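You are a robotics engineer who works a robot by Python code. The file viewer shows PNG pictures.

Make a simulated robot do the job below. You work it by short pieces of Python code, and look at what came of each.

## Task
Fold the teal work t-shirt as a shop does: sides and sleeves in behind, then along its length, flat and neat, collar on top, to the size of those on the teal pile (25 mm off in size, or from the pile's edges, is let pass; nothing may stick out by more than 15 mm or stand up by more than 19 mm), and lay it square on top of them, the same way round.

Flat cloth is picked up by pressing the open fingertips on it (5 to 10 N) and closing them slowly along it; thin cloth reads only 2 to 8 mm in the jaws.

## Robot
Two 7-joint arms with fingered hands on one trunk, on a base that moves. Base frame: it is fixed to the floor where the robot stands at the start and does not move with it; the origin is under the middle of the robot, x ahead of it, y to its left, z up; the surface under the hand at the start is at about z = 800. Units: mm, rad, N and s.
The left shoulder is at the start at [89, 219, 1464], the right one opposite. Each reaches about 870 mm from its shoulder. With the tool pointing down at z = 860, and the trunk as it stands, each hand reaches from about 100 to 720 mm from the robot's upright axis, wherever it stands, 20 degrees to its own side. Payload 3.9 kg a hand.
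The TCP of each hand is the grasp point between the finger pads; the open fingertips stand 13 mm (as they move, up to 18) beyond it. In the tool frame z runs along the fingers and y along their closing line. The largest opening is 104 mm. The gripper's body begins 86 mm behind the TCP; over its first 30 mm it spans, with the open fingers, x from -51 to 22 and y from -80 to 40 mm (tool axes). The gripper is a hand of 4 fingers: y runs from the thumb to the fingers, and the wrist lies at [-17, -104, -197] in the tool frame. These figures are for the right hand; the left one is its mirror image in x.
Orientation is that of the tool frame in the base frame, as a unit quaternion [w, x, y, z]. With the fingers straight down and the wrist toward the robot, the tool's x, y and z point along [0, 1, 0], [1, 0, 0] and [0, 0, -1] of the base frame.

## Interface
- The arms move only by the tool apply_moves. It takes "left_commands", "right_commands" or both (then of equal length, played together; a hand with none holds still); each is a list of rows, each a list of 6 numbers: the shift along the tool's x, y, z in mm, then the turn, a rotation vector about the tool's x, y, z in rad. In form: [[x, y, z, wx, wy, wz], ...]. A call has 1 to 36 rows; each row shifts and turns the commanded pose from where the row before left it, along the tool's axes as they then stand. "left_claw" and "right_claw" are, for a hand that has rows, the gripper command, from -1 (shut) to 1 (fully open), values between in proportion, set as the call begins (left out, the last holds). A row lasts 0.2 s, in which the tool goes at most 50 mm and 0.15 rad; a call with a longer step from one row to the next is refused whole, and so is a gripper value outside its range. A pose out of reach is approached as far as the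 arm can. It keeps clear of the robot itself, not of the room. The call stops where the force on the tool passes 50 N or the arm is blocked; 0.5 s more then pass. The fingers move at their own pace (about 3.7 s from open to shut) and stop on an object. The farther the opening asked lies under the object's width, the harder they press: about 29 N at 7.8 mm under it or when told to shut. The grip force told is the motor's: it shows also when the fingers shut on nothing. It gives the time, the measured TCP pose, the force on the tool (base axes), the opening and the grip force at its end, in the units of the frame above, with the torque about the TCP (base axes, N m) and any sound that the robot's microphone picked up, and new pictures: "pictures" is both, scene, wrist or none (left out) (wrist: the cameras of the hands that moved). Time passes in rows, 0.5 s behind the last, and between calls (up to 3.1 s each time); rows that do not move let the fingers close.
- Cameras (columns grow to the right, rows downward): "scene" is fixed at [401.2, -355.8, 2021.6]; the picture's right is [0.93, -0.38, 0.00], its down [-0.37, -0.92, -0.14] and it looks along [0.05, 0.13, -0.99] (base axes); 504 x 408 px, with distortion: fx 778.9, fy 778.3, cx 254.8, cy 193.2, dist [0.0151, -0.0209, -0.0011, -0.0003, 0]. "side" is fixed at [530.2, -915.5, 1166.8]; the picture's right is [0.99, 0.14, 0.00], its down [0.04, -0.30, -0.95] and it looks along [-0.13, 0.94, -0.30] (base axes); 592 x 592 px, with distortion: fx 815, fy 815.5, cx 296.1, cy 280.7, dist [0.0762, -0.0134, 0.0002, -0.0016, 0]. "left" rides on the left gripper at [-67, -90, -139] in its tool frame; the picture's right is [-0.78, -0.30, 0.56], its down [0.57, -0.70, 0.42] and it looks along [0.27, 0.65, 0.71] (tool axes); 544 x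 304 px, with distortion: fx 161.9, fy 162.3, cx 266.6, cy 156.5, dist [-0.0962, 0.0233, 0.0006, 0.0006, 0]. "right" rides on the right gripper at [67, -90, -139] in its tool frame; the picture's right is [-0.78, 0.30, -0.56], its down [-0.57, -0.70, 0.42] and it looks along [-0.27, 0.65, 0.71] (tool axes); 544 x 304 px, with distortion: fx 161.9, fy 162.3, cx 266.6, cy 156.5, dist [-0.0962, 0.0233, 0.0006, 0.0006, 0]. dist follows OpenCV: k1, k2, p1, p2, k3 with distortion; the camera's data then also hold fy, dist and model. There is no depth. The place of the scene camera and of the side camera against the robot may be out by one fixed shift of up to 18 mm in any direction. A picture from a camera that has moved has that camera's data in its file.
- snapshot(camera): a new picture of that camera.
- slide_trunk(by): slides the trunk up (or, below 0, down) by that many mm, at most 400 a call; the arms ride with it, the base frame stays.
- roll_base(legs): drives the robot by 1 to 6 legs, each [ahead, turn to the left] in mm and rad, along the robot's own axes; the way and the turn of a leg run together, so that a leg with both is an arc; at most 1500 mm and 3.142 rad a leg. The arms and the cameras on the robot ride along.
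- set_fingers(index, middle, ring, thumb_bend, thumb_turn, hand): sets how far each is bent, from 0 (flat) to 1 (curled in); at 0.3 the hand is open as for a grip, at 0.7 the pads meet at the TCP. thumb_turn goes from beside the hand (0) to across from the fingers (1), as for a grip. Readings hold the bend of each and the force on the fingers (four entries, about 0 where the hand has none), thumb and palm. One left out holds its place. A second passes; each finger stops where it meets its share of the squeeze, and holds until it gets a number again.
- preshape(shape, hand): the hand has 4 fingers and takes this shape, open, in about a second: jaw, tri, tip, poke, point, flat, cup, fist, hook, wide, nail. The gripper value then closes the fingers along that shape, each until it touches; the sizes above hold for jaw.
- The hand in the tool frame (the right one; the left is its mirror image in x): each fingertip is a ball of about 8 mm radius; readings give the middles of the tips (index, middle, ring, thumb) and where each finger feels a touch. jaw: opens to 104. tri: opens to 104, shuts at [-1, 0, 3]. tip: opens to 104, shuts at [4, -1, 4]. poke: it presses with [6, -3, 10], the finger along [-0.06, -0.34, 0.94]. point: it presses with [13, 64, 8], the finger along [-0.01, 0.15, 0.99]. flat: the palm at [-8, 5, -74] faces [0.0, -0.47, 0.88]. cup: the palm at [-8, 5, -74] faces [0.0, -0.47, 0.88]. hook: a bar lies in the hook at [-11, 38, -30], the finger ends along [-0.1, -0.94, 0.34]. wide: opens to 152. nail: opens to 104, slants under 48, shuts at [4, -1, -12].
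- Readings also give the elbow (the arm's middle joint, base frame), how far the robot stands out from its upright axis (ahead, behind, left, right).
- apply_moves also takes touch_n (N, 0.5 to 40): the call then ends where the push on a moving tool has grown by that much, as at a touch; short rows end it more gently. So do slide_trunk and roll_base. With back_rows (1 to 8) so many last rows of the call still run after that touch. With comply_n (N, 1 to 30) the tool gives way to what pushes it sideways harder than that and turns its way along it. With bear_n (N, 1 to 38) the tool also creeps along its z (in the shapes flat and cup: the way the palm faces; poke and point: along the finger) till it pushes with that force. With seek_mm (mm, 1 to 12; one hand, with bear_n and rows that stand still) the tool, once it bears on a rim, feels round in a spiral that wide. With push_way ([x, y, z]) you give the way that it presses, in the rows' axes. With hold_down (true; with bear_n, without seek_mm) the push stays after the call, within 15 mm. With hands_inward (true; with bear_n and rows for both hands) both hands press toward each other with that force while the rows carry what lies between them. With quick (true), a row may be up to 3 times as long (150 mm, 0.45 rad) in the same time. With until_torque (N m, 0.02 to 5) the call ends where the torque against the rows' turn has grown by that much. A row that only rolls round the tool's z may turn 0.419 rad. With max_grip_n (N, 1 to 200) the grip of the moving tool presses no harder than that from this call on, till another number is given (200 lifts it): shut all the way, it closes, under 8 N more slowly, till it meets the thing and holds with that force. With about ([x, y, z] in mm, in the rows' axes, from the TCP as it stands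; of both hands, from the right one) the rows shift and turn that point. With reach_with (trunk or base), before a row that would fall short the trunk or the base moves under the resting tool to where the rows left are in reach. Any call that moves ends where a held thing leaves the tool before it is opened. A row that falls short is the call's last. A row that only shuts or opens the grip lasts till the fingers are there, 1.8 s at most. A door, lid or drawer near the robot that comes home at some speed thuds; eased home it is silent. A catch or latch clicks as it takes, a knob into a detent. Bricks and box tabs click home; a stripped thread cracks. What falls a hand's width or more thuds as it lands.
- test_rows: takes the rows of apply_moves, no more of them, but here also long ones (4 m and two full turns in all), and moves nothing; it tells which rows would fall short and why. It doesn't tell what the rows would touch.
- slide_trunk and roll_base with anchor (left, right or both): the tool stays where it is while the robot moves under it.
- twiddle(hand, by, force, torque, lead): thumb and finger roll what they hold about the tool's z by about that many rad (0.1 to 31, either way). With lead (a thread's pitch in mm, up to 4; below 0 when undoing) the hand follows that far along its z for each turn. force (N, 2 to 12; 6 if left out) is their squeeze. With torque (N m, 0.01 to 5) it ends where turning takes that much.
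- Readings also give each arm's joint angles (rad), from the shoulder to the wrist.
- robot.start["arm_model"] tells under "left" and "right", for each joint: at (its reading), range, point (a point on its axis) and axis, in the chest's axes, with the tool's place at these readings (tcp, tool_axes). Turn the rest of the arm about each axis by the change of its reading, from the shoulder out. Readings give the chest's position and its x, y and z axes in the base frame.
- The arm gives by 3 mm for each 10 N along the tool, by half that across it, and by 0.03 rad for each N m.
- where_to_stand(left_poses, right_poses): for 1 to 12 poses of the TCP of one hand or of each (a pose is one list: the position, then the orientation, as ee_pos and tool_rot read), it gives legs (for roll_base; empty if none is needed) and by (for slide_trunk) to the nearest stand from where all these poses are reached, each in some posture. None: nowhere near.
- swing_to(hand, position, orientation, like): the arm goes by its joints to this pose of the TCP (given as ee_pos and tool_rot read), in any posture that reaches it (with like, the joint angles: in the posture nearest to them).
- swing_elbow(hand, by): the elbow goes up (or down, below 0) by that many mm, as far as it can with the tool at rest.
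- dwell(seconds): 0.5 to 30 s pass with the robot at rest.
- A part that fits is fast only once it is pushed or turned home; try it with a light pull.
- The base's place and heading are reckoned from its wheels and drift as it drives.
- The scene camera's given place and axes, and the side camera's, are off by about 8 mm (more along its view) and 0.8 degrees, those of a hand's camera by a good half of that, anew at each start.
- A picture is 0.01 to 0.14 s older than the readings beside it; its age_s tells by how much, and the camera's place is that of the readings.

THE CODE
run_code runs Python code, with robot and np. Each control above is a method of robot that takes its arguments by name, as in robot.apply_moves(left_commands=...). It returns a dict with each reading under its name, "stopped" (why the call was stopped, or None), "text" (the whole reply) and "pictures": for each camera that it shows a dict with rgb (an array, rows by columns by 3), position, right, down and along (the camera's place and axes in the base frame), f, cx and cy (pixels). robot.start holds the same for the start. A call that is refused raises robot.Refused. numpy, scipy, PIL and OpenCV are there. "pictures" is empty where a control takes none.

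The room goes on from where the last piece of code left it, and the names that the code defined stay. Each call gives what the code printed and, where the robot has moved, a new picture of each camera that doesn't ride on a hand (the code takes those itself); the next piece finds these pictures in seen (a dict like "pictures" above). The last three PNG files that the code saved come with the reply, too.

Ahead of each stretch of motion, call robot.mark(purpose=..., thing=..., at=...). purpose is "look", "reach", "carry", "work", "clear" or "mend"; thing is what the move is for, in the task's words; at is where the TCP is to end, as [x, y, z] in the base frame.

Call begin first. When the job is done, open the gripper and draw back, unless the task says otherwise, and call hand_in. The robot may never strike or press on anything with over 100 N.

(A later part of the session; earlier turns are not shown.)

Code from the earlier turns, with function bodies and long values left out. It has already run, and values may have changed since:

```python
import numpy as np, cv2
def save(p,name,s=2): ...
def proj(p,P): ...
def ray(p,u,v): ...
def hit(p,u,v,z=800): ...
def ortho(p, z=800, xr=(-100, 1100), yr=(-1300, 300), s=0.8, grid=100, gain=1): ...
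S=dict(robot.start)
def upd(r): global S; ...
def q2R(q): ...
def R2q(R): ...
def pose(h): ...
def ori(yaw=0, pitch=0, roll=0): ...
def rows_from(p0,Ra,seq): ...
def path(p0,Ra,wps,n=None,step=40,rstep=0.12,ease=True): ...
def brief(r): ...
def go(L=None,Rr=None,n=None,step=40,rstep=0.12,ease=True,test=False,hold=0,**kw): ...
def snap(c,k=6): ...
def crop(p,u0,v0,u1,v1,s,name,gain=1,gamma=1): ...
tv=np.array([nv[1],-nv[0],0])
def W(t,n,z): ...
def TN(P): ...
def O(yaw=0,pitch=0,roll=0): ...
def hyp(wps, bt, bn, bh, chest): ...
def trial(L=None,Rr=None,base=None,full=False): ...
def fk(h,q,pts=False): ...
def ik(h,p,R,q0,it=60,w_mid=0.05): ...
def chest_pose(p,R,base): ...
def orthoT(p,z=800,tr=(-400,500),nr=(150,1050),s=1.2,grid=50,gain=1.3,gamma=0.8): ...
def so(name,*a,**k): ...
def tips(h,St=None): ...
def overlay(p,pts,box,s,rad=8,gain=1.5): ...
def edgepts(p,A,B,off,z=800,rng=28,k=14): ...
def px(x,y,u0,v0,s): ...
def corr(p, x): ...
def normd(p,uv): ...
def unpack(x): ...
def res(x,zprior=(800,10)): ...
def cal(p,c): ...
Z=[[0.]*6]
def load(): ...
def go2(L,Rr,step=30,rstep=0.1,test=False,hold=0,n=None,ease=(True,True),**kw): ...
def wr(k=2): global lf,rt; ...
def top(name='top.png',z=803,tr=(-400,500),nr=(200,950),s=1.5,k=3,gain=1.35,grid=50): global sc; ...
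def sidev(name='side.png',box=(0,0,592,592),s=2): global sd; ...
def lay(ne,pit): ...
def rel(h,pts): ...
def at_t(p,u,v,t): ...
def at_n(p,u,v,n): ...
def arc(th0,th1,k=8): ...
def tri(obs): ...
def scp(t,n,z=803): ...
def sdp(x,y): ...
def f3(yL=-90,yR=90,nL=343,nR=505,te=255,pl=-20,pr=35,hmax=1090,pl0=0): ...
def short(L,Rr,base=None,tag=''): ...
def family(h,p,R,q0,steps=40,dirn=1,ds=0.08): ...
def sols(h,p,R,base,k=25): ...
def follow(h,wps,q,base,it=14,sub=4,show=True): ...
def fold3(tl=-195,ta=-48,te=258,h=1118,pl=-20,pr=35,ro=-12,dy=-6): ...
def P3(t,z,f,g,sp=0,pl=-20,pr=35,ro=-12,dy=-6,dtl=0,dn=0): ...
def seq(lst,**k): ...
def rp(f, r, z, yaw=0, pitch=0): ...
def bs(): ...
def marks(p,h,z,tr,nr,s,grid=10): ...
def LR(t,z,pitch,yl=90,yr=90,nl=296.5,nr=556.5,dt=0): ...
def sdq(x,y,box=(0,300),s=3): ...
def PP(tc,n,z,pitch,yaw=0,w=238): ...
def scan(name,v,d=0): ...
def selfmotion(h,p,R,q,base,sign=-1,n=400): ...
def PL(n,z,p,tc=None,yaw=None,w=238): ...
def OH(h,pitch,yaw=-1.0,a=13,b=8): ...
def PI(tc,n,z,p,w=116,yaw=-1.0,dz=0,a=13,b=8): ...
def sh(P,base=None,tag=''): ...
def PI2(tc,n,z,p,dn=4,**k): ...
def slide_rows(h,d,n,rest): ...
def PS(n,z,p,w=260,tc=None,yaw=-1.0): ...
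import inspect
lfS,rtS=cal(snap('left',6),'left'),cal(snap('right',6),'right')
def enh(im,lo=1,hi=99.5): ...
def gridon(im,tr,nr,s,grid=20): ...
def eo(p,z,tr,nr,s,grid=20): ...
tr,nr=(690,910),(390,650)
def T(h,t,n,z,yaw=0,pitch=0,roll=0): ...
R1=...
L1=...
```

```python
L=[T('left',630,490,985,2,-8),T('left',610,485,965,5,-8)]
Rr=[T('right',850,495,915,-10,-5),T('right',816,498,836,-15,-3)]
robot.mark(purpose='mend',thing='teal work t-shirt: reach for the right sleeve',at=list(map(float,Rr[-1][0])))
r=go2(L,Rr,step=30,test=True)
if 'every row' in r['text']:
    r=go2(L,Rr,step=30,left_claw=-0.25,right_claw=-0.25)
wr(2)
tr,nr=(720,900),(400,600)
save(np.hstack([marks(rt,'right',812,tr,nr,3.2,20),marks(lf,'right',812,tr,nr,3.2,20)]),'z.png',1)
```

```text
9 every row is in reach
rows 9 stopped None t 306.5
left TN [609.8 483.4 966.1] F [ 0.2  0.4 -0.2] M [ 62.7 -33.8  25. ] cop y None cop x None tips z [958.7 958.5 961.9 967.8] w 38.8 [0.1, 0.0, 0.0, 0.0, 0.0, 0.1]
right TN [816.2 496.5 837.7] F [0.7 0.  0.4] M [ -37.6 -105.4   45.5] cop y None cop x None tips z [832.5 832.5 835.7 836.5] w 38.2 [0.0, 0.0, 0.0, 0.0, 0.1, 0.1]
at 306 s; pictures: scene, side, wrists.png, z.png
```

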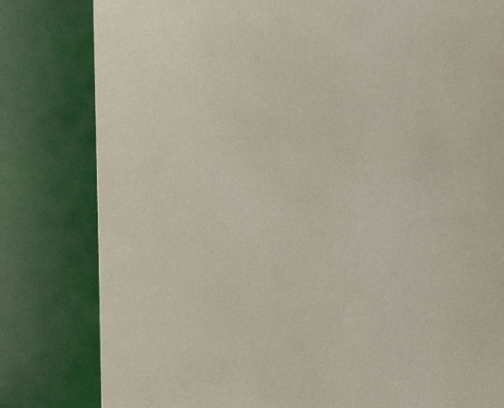

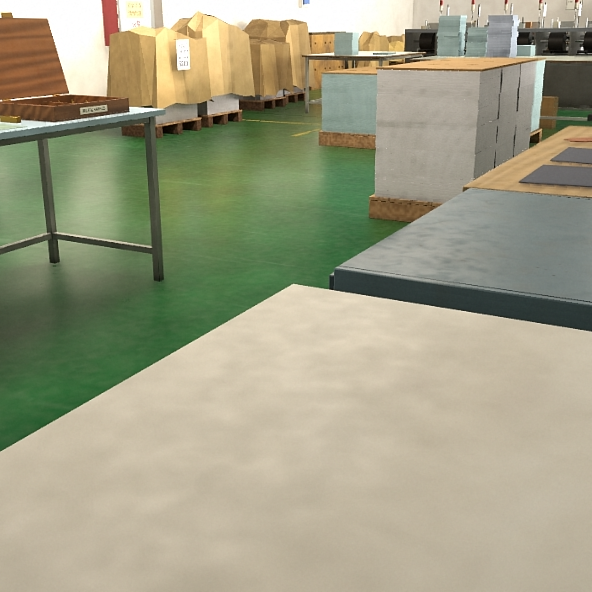

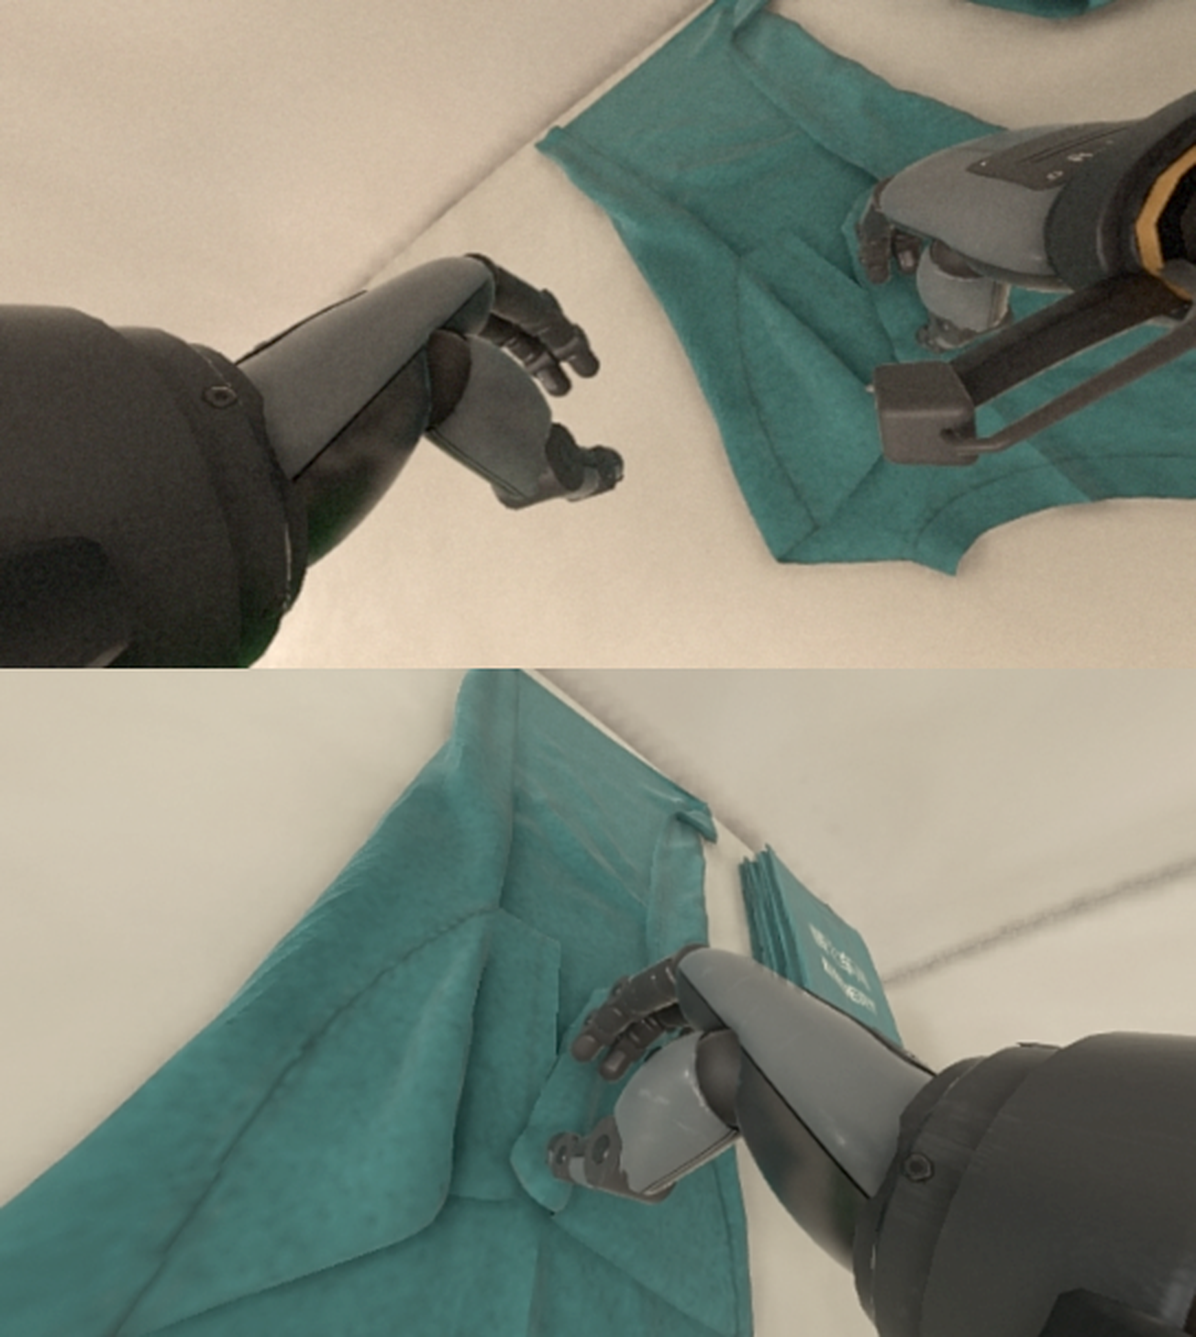

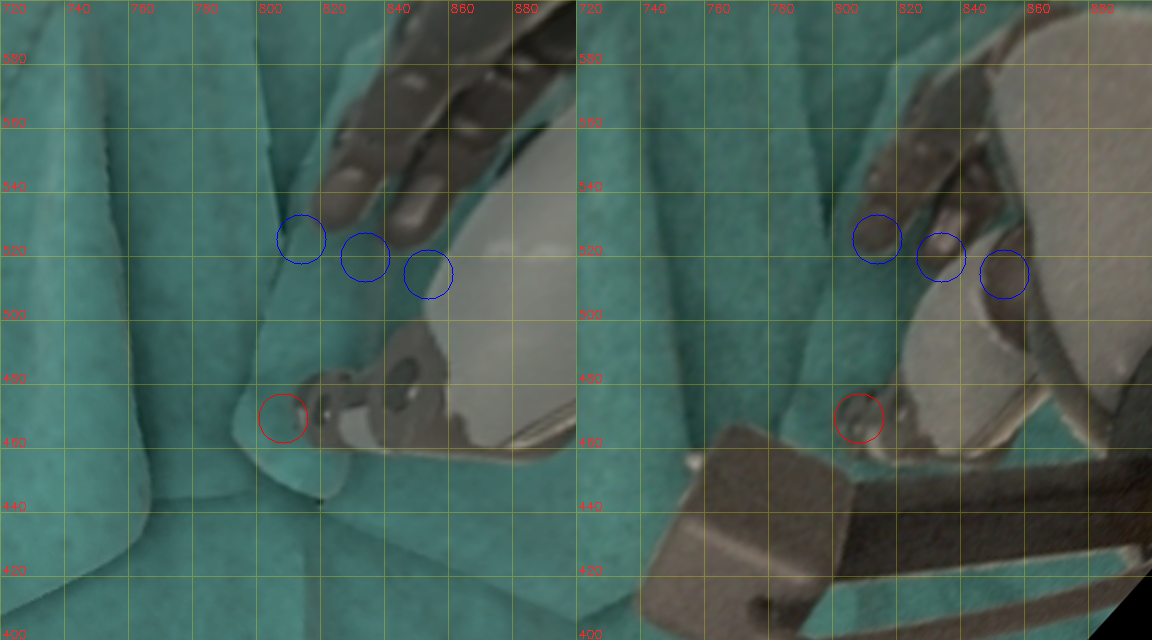

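```python
r=upd(robot.apply_moves(right_commands=slide_rows('right',W(2,1,-9),2,5),bear_n=6));print(r['stopped']);load()
r=upd(robot.apply_moves(right_commands=Z*9,right_claw=-1,bear_n=6));print(r['stopped']);load()
L=[T('left',612,483,966,5,-8)]
Rr=[T('right',830,501,862,-14,-3)]
robot.mark(purpose='mend',thing='teal work t-shirt: lift the right sleeve off the left one',at=list(map(float,W(938,520,1000))))
r=go2(L,Rr,step=15,ease=(True,False))
wr(2)
```

```text
None
left TN [609.8 482.8 966.3] F [ 0.2  0.2 -0.2] M [ 45.9 -20.6  12.9] cop y None cop x None tips z [958.9 958.8 962.2 968. ] w 38.8 [0.0, 0.0, 0.0, 0.1, 0.0, 0.0]
right TN [817.7 497.9 816.2] F [-0.3 -0.5 -5.5] M [-142.2  -46.3   32.3] cop y 25.9 cop x -8.5 tips z [811.3 811.1 814.3 814.9] w 39.0 [0.0, 0.0, 0.0, 0.0, 0.1, 0.0]
None
left TN [609.8 482.6 966.4] F [ 0.3  0.3 -0.2] M [ 53.1 -32.7  14.6] cop y None cop x None tips z [959.  958.9 962.3 968.1] w 38.8 [0.0, 0.0, 0.0, 0.0, 0.0, 0.0]
right TN [817.1 497.2 816.7] F [ 1.  -0.2 -5.8] M [  26.4 -100.9   44.9] cop y -4.6 cop x -17.4 tips z [812.1 810.2 817.2 813.4] w 0.0 [0.0, 0.0, 0.0, 0.0, 0.0, 0.0]
rows 5 stopped None t 314.3
left TN [611.8 483.4 965.8] F [ 0.5  0.2 -0. ] M [ 33.4 -65.8  39.3] cop y None cop x None tips z [958.4 958.3 961.7 967.5] w 38.8 [0.1, 0.0, 0.1, 0.0, 0.0, 0.0]
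right TN [831.  500.2 858.2] F [0.5 0.3 0.7] M [-24.8 -53.9  32.9] cop y None cop x None tips z [853.5 851.7 858.8 854.9] w 0.0 [0.0, 0.1, 0.0, 0.1, 0.0, 0.0]
at 315 s; pictures: scene, side, wrists.png
```

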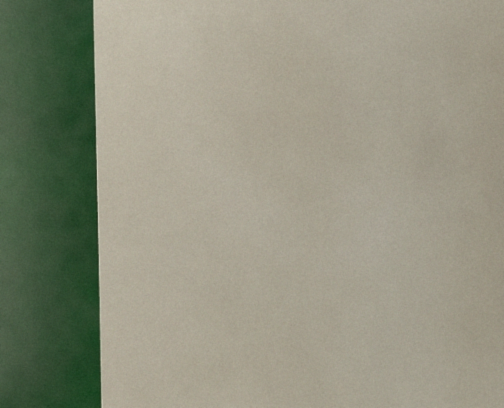

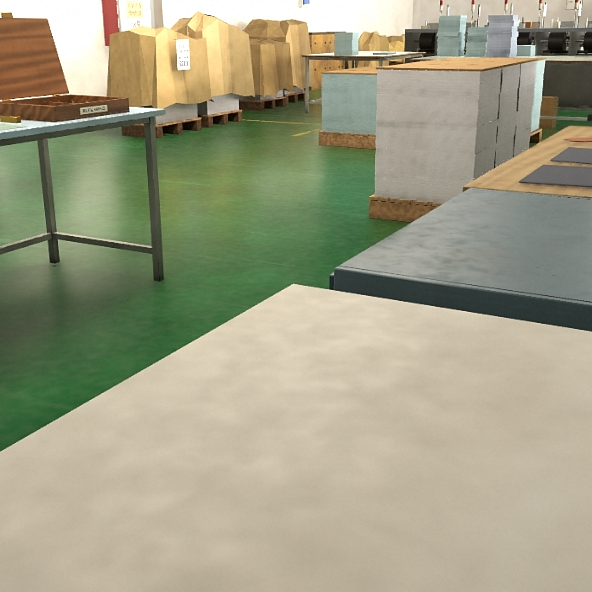

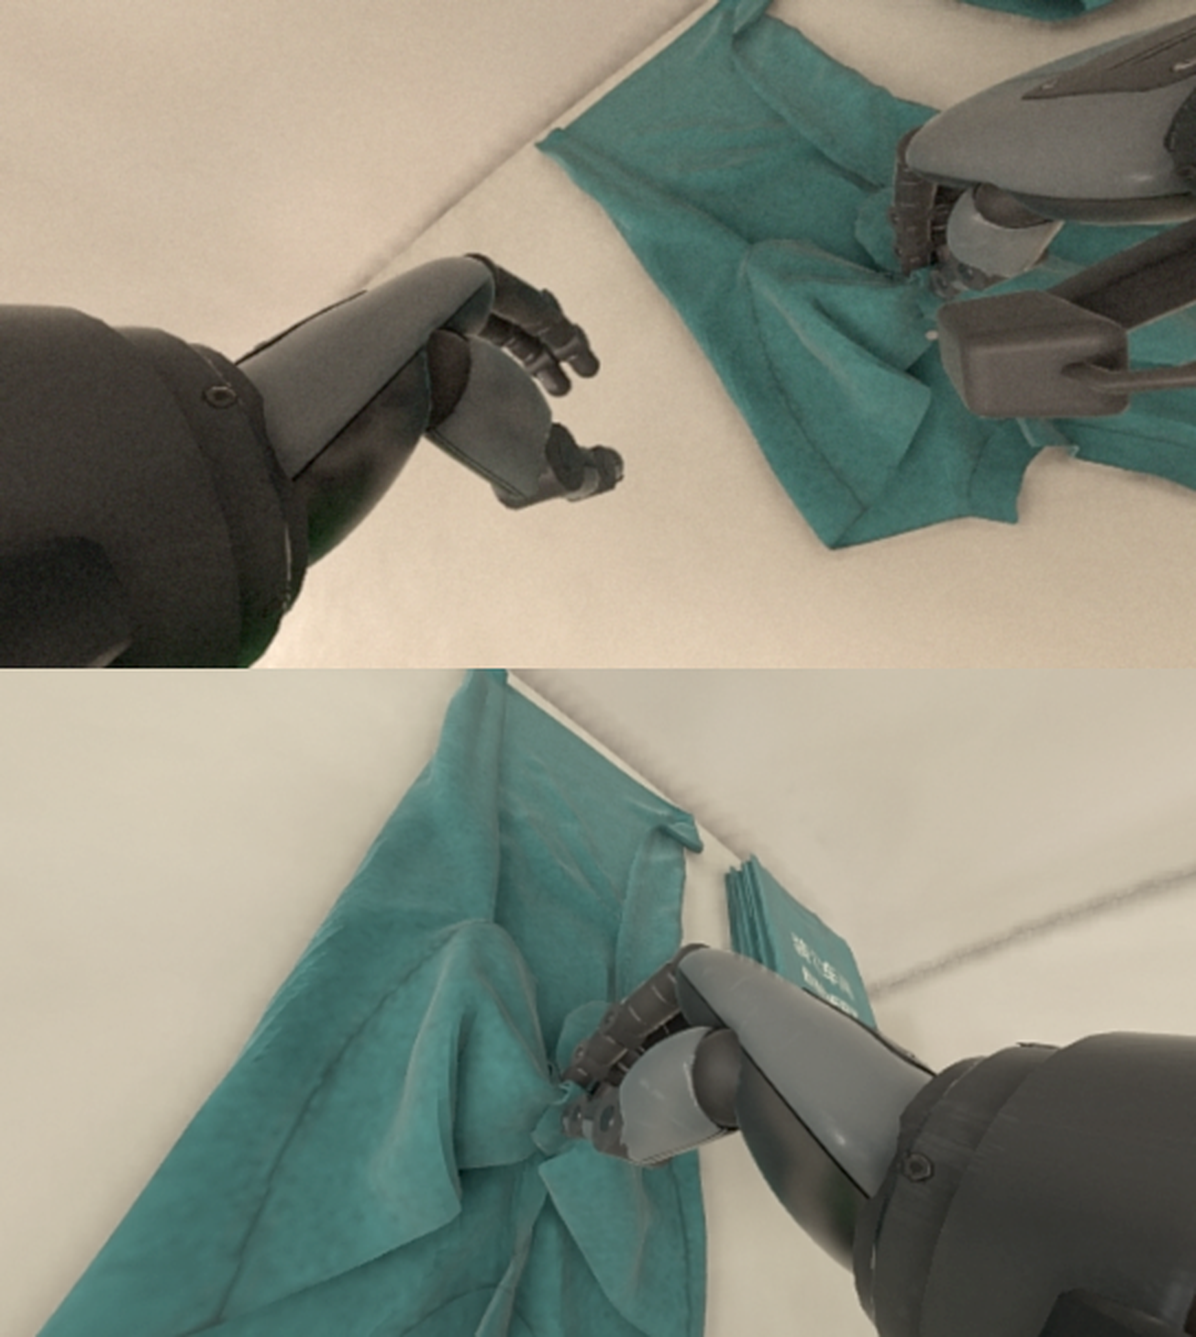

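```python
wr(5)
tr,nr=(600,1010),(300,720)
save(np.hstack([eo(lf,805,tr,nr,1.7,50),eo(rt,805,tr,nr,1.7,50)]),'z.png',1)
a=rt['rgb'][130:304,170:360];b=lf['rgb'][70:260,330:544]
a=cv2.resize(enh(a),None,fx=4,fy=4,interpolation=cv2.INTER_CUBIC);b=cv2.resize(enh(b),None,fx=3.5,fy=3.5,interpolation=cv2.INTER_CUBIC)
H=max(a.shape[0],b.shape[0]);pad=lambda x:np.pad(x,((0,H-x.shape[0]),(0,0),(0,0)))
save(np.hstack([pad(a),pad(b)]),'c.png',1)
```

```text
at 315 s; pictures: wrists.png, z.png, c.png
```

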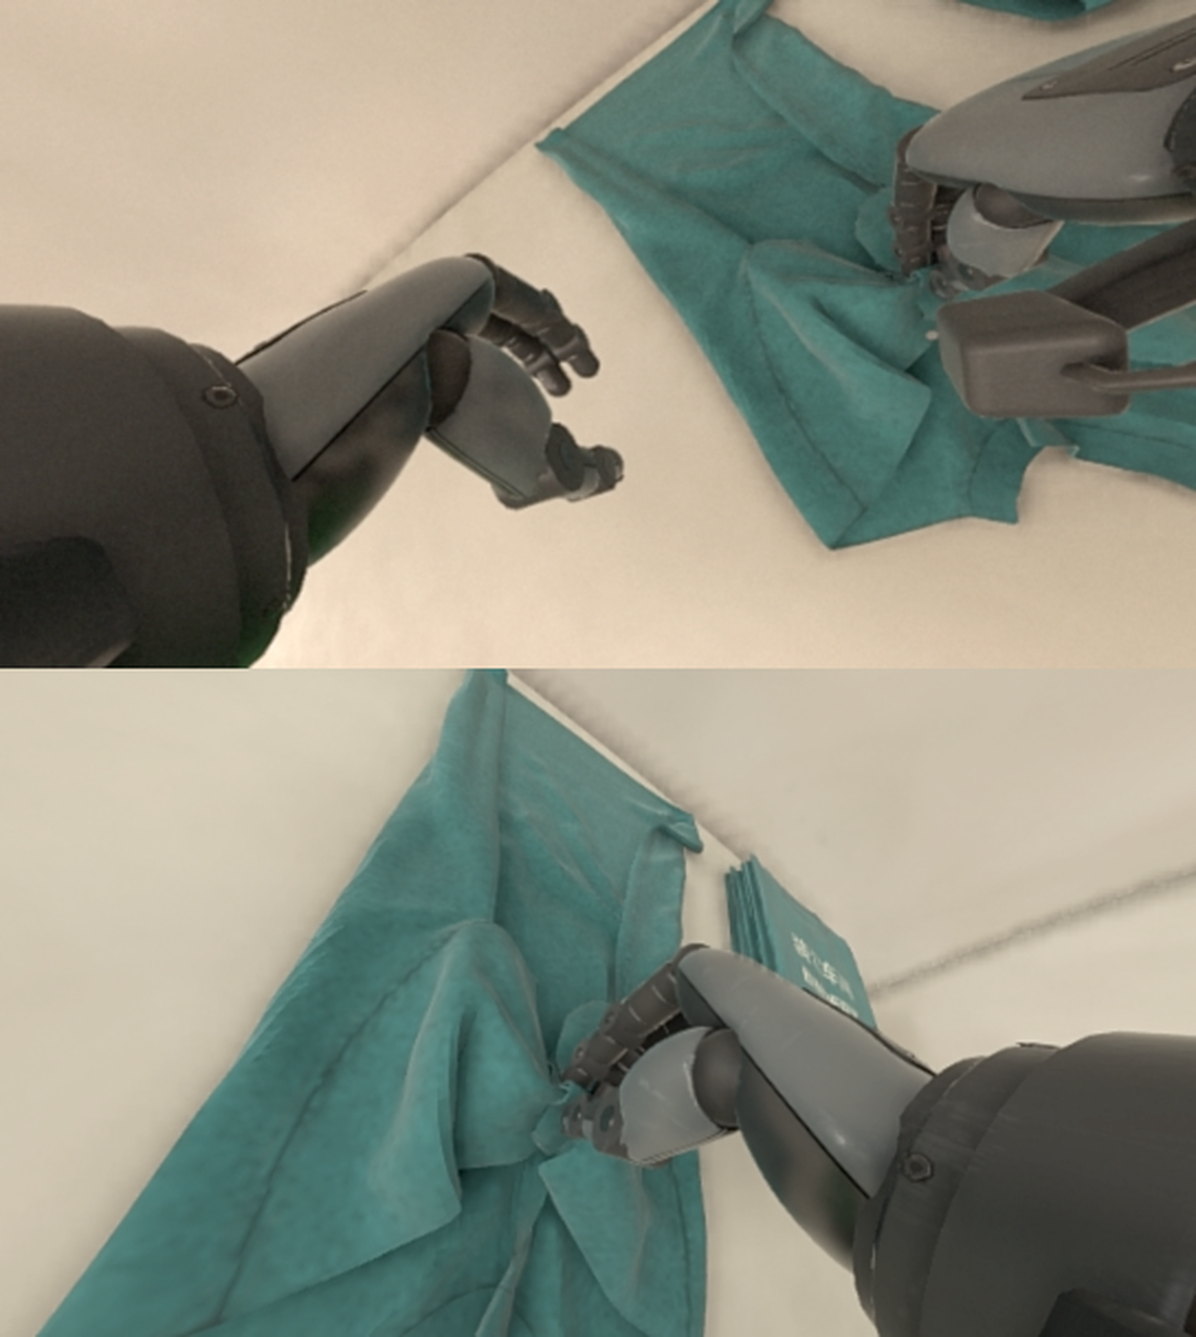

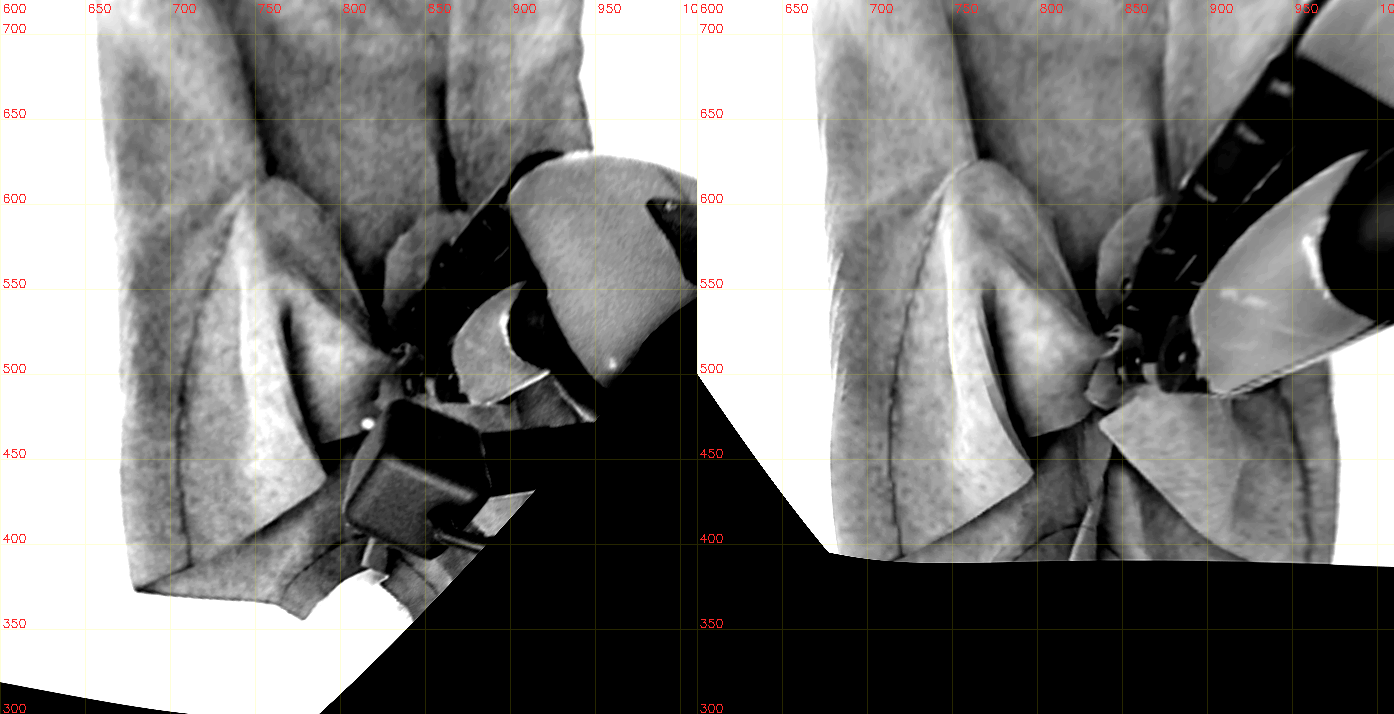

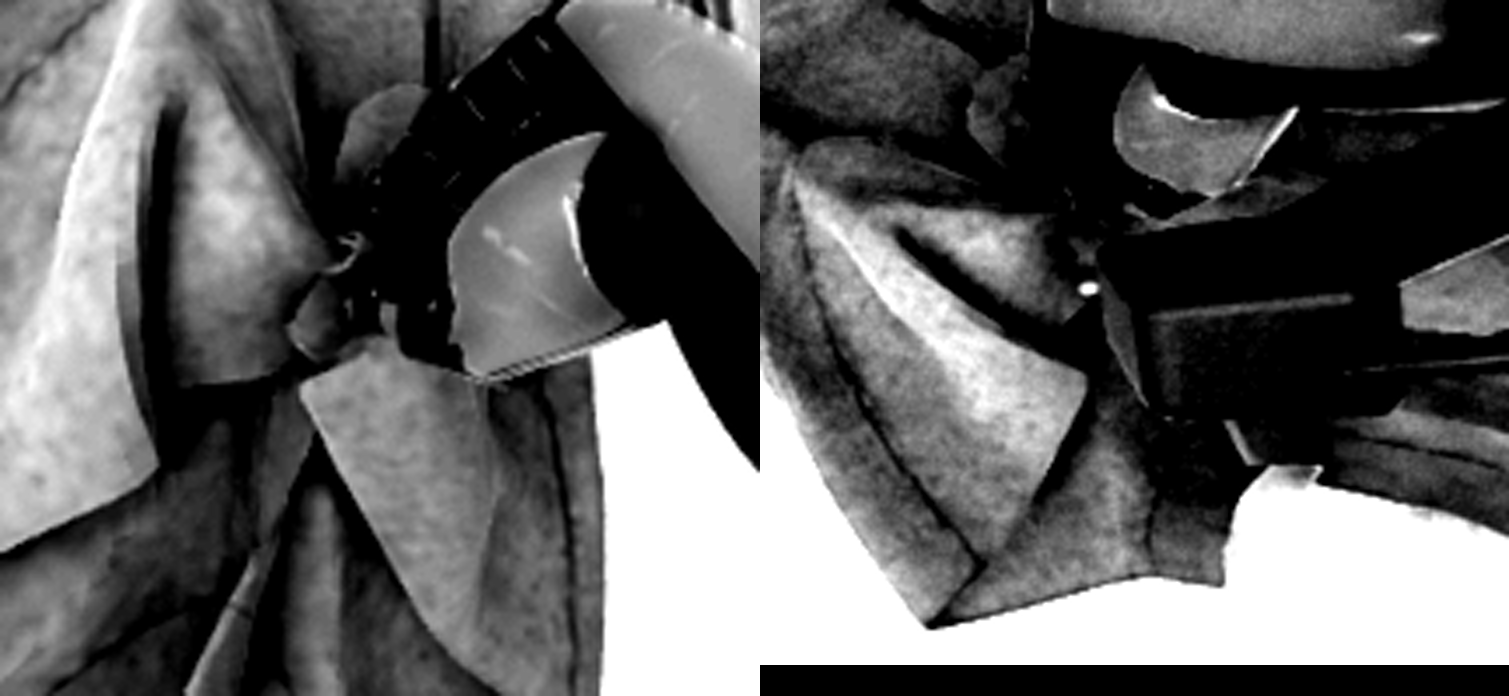

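```python
def zoom(p,u0,u1,v0,v1,k=6):
    im=cv2.resize(enh(p['rgb'][v0:v1,u0:u1]),None,fx=k,fy=k,interpolation=cv2.INTER_CUBIC)
    for u in range((u0+9)//10*10,u1,10):
        x=int((u-u0+0.5)*k);cv2.line(im,(x,0),(x,8),(255,0,0),1);cv2.putText(im,str(u),(x-12,20),0,0.35,(255,60,60),1)
    for v in range((v0+9)//10*10,v1,10):
        y=int((v-v0+0.5)*k);cv2.line(im,(0,y),(8,y),(255,0,0),1);cv2.putText(im,str(v),(10,y+4),0,0.35,(255,60,60),1)
    return im
def side(*ims):
    H=max(a.shape[0] for a in ims);return np.hstack([np.pad(x,((0,H-x.shape[0]),(0,4),(0,0))) for x in ims])
save(side(zoom(lf,330,460,95,260,5),zoom(rt,90,270,105,304,4)),'c.png',1)
for nm,a,b in [('corner',(422.7,176),(208.5,245)),('seam',(393,234),(99,296)),('underarm',(341,111),(222,114)),('pleat end',(369,135),(212,155))]:
    X=tri([lf,rt],[a,b]) if len(inspect.signature(tri).parameters)==2 else None
    print(nm,X)
```

```text
corner None
seam None
underarm None
pleat end None
at 315 s; pictures: c.png
```

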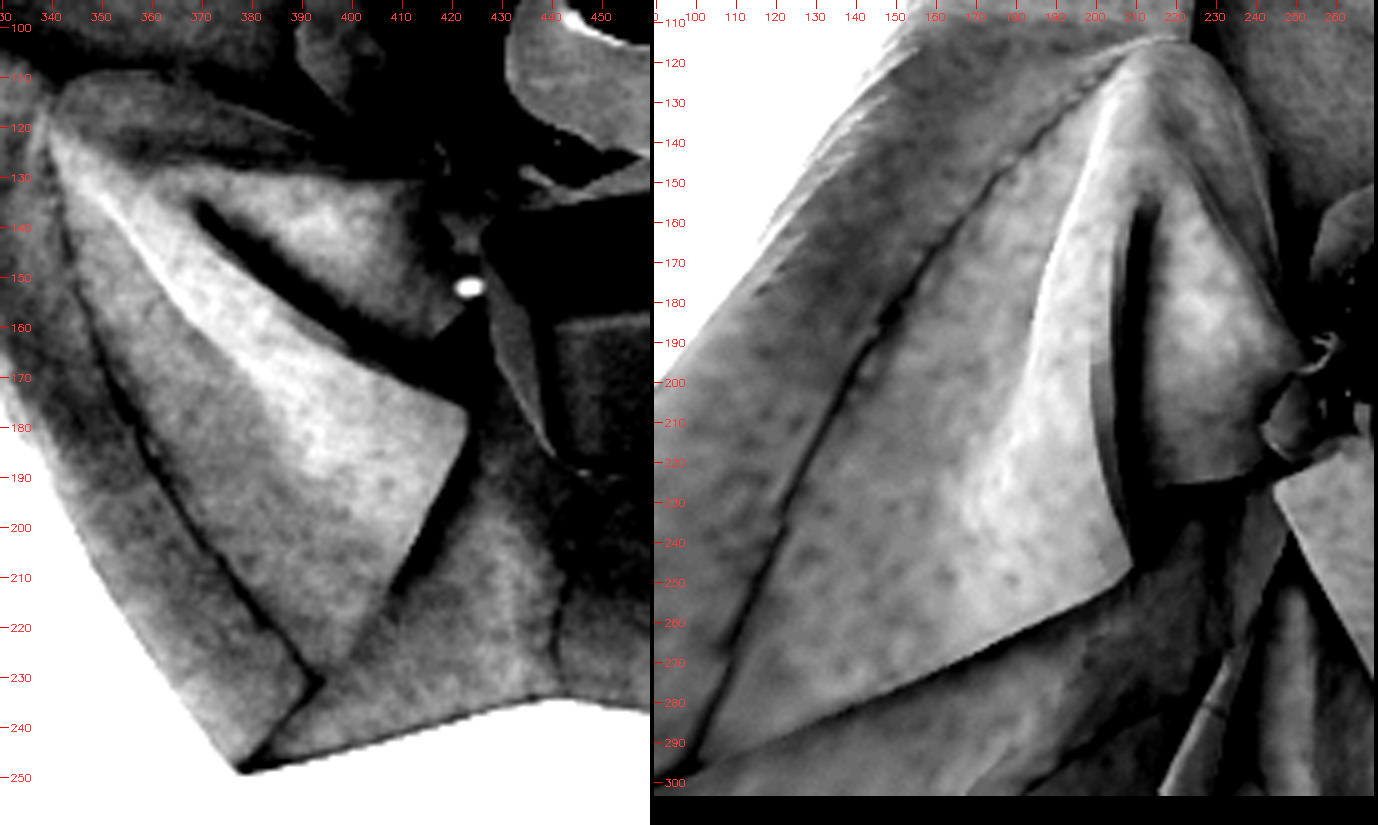

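```python
print(TN(lf['position']),TN(rt['position']))
for nm,a,b in [('corner',(423,178),(209,247)),('seam',(393,231),(100,296)),('underarm',(338,117),(208,118)),('pleat end',(370,136),(212,155)),('lower top edge',(416,162),(225,225)),('hem left',(245,66),(214,1)),('pile',(0,0),(0,0))][:-1]:
    print(nm,tri([(lf,a),(rt,b)]), TN(hit(lf,*a,803)),TN(hit(rt,*b,803)))
```

```text
[ 683.5  419.3 1118.6] [ 743.9  440.3 1007.9]
corner (array([820.3, 441.7, 718.9]), [0.4, 0.3]) [791.2 437.3 803. ] [798.3 441.  803. ]
seam (array([716.2, 383.1, 759. ]), [0.0, 0.0]) [712.2 387.5 803. ] [721.1 393.2 803. ]
underarm (array([745.3, 612.4, 798.5]), [0.3, 0.4]) [744.8 610.2 803. ] [744.9 608.1 803. ]
pleat end (array([761.7, 527.1, 842.2]), [2.4, 3.6]) [769.3 539.  803. ] [769.3 551.6 803. ]
lower top edge (array([915.9, 508.6, 482.3]), [0.6, 0.7]) [798.8 462.7 803. ] [810.9 467.7 803. ]
hem left (array([ 602.5, 1091.6,  758.5]), [1.2, 1.6]) [ 609.3 1003.6  803. ] [630.1 981.3 803. ]
at 315 s; pictures: none, as the robot has not moved
```

```python
L=[T('left',680,420,915,-15,-4,-5),T('left',755,391,838,-35,0,-10)]
Rr=[T('right',831,500,860,5,-3,8),T('right',831,500,860,16,-3,14)]
robot.mark(purpose='mend',thing="teal work t-shirt: hold its back down beside the neck",at=list(map(float,W(755,391,815))))
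r=go2(L,Rr,step=25,rstep=0.08,test=True)
if 'every row' in r['text']:
    r=go2(L,Rr,step=25,rstep=0.08,left_claw=-1)
wr(3)
tr,nr=(660,900),(320,560)
save(np.hstack([marks(lf,'left',804,tr,nr,2.8,20),marks(rt,'left',804,tr,nr,2.8,20)]),'z.png',1)
```

```text
12 every row is in reach
rows 12 stopped None t 317.4
left TN [755.9 390.8 838. ] F [ 0.5  0.2 -0.4] M [ 39.8 -76.8  53.9] cop y None cop x None tips z [835.1 832.9 832.7 834.9] w 0.0 [0.0, 0.0, 0.0, 0.1, 0.0, 0.0]
right TN [831.2 500.3 860.2] F [-0.1  0.9  0.4] M [ 71.3 -22.7  40.1] cop y None cop x None tips z [857.3 851.2 853.3 857.5] w 0.0 [0.0, 0.0, 0.1, 0.0, 0.1, 0.0]
at 321 s; pictures: scene, side, wrists.png, z.png
```

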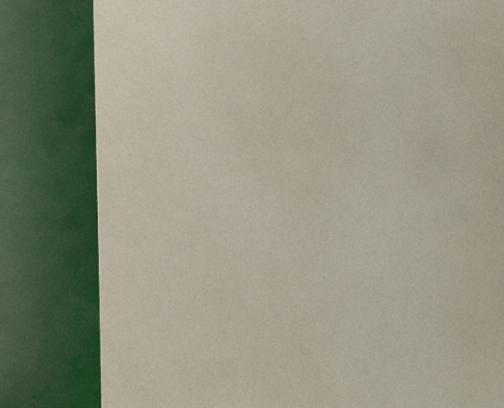

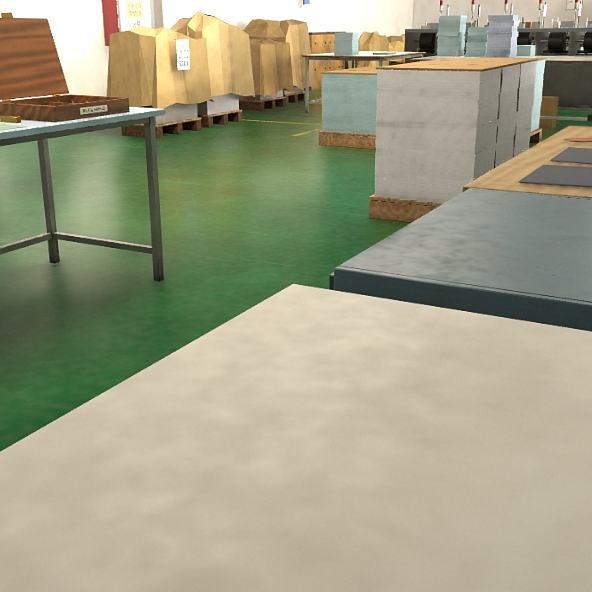

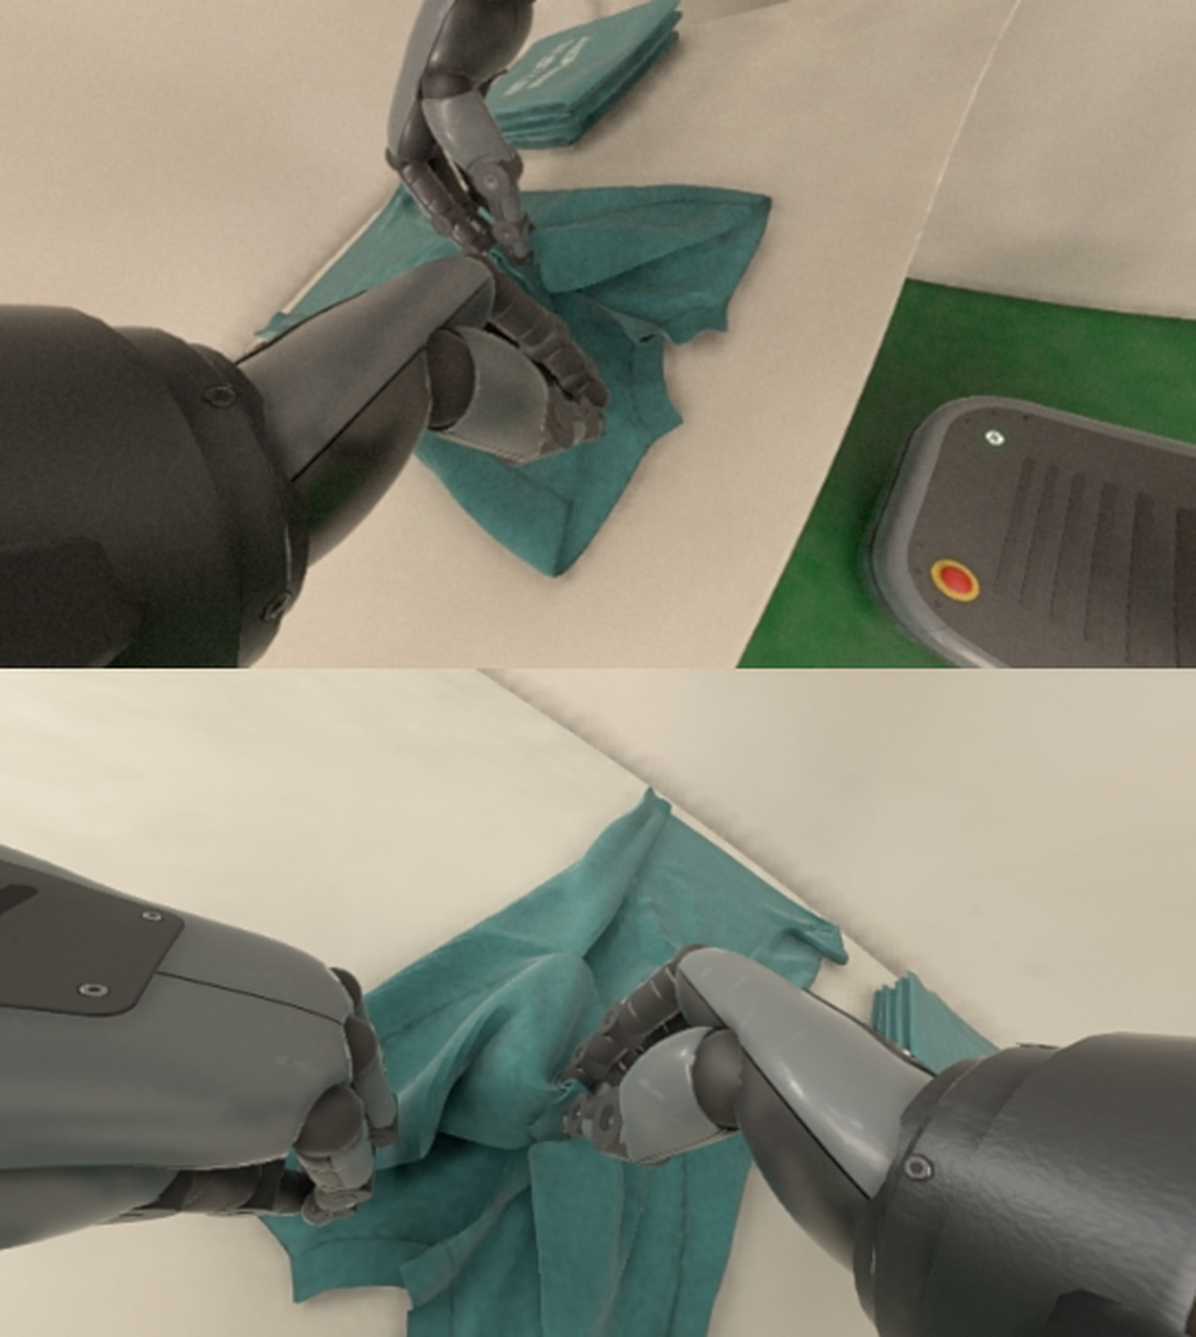

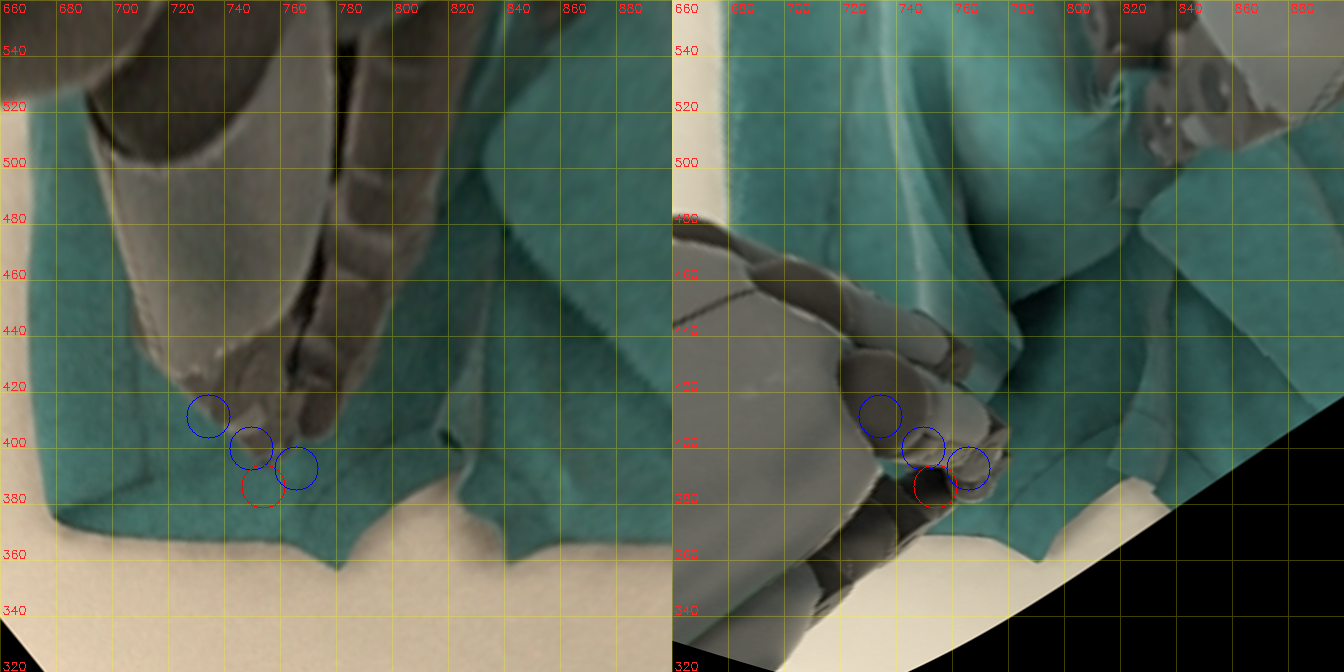

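```python
r=go(L=[T('left',764,384,822,-27,0,-4)],step=8,rstep=0.05,test=True)
if 'every row' in r['text']:
    r=go(L=[T('left',764,384,822,-27,0,-4)],step=8,rstep=0.05,ease=False)
    r=upd(robot.apply_moves(left_commands=Z*5,bear_n=8,hold_down=True));print(r['stopped']);load()
    robot.mark(purpose='mend',thing="teal work t-shirt: let its back slip out of the pinch",at=list(map(float,W(842,512,880))))
    r=upd(robot.apply_moves(right_commands=Z*2+slide_rows('right',W(10,12,20),5,2),max_grip_n=1.5,right_claw=-1));print(r['stopped']);load();print(S['right_gripper_force'],S['right_bend'])
wr(3)
```

```text
6 every row is in reach
left fingertips at the last pose, as now bent (base frame): [[106.0, -858.0, 819.0], [117.0, -843.0, 818.0], [132.0, -831.0, 820.0], [104.0, -845.0, 819.0]]
stopped: None
left pos [ 107.4 -847.4  822.7] F [0.3, 0.2, 0.2] w 0.0 gf 2.7
right pos [ 194.3 -950.4  860. ] F [1.2, 0.7, -0.7] w 0.0 gf 28.9
base [-394.9, -916.7, -0.372] chest [-396.0, -917.1, 1246.5] t 324.8
None
left TN [764.4 384.5 814.1] F [ 0.2 -0.2 -8.7] M [-25.3  14.8  41.7] cop y 2.9 cop x 1.7 tips z [810.4 810.7 812.1 813.2] w 0.0 [0.0, 0.0, 0.0, 0.0, 0.0, 0.0]
right TN [831.3 500.  860.3] F [0.6 1.2 0.9] M [  78.3 -102.    77.2] cop y None cop x None tips z [857.4 851.3 853.4 857.6] w 0.0 [0.1, 0.0, 0.1, 0.0, 0.0, 0.0]
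None
left TN [764.4 384.5 814.1] F [ 0.1  0.2 -7.7] M [-25.    0.7  51.7] cop y 3.2 cop x 0.1 tips z [810.4 810.7 812.1 813.2] w 0.0 [0.1, 0.0, 0.0, 0.1, 0.0, 0.0]
right TN [841.5 511.2 880.4] F [0.8 0.3 1.1] M [ 33.3 -51.2  21.6] cop y 30.0 cop x 46.2 tips z [876.7 872.  873.5 877.5] w 0.0 [0.1, 0.1, 0.0, 0.0, 0.1, 0.0]
1.8 [0.68, 0.7, 0.72, 0.7, 1.0]
at 333 s; pictures: scene, side, wrists.png
```

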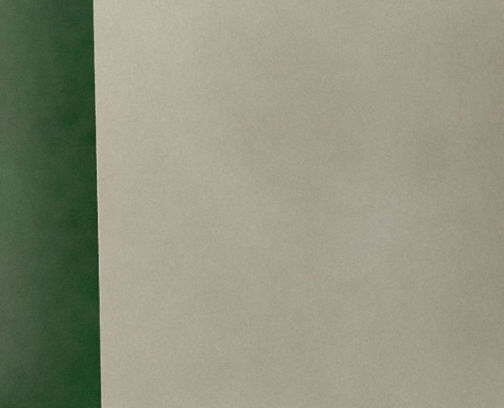

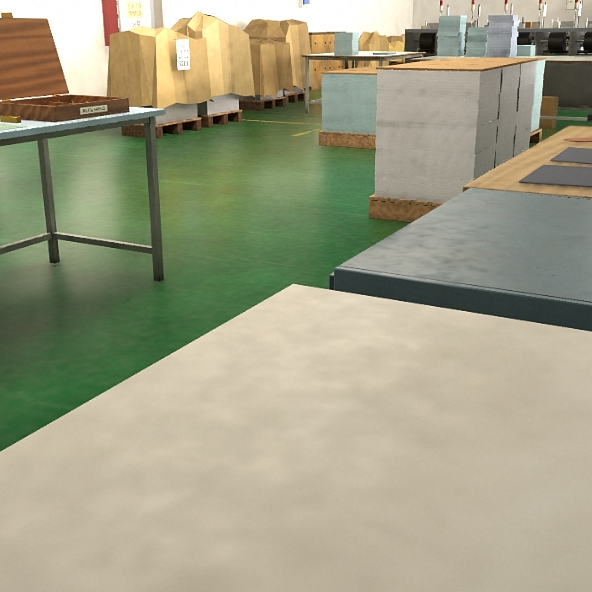

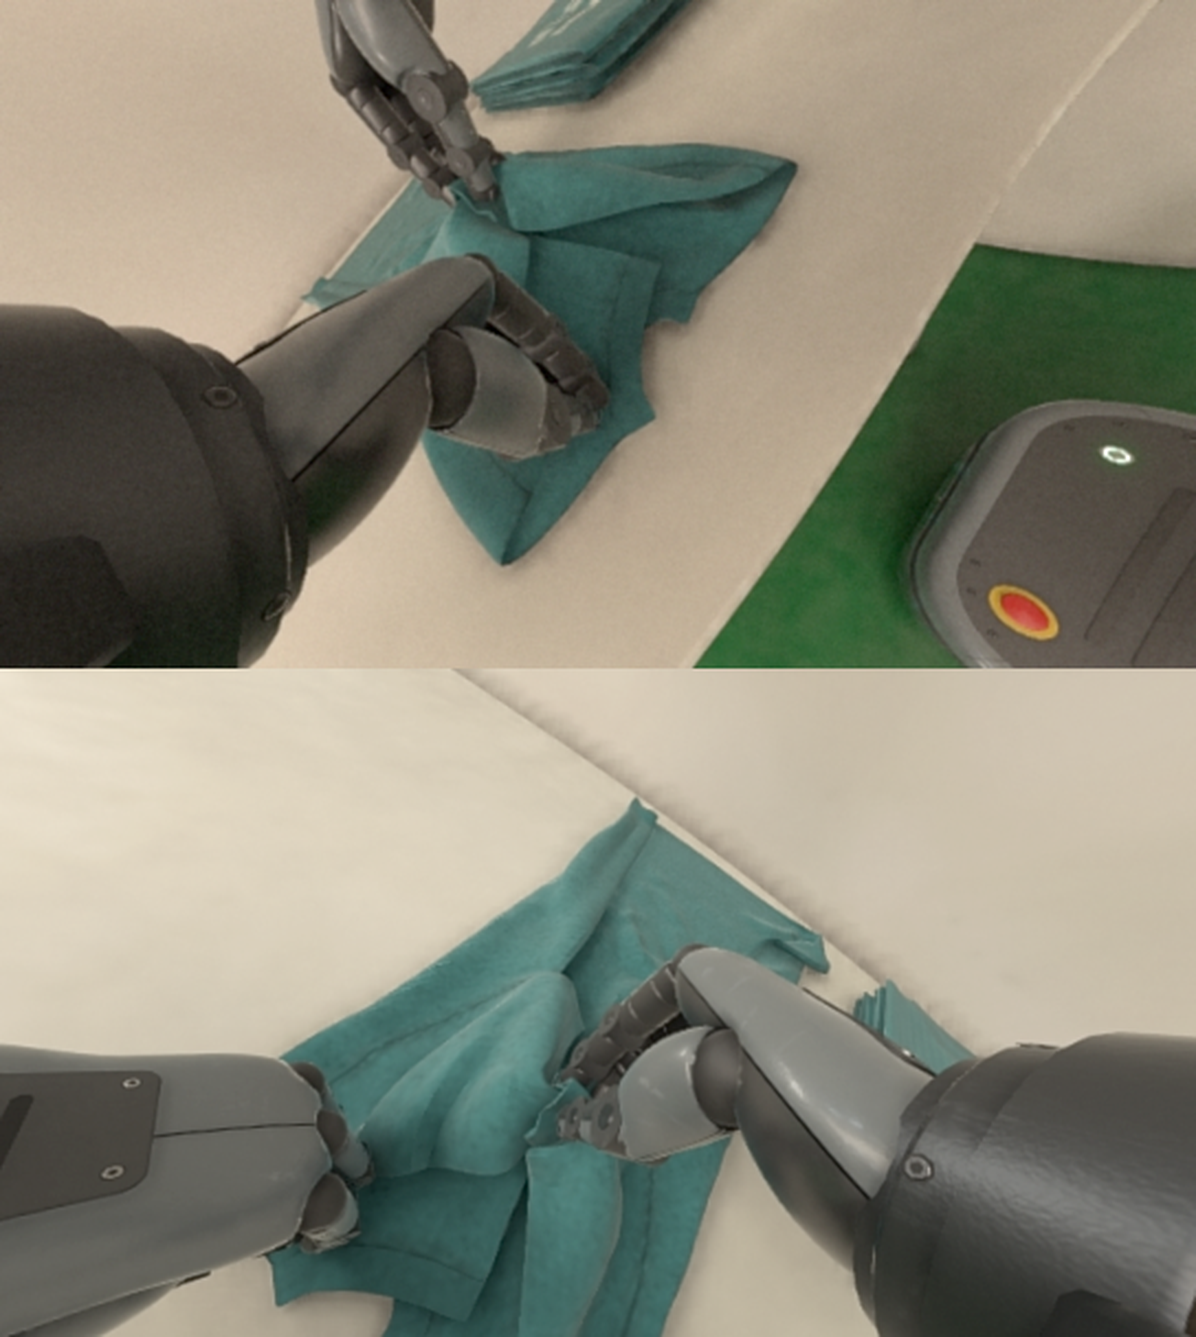

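```python
wr(6)
save(side(zoom(lf,180,370,50,200,4),zoom(rt,150,330,125,304,4)),'c.png',1)
for nm,a,b in [('ridge tip',(299,119),(214,295)),('neck L',(297,190),(126,288))]:
    print(nm,tri([(lf,a),(rt,b)]), TN(hit(lf,*a,803)),TN(hit(rt,*b,803)))
print(TN(lf['position']),TN(rt['position']))
```

```text
ridge tip (array([865.3, 410.3, 805.3]), [3.8, 4.8]) [861.7 413.5 803. ] [870.1 408.2 803. ]
neck L (array([786.5, 359.5, 796.2]), [3.9, 4.1]) [782.2 357.4 803. ] [791.9 360.3 803. ]
[774.6 278.2 960.1] [ 834.3  427.1 1043.3]
at 341 s; pictures: wrists.png, c.png
```

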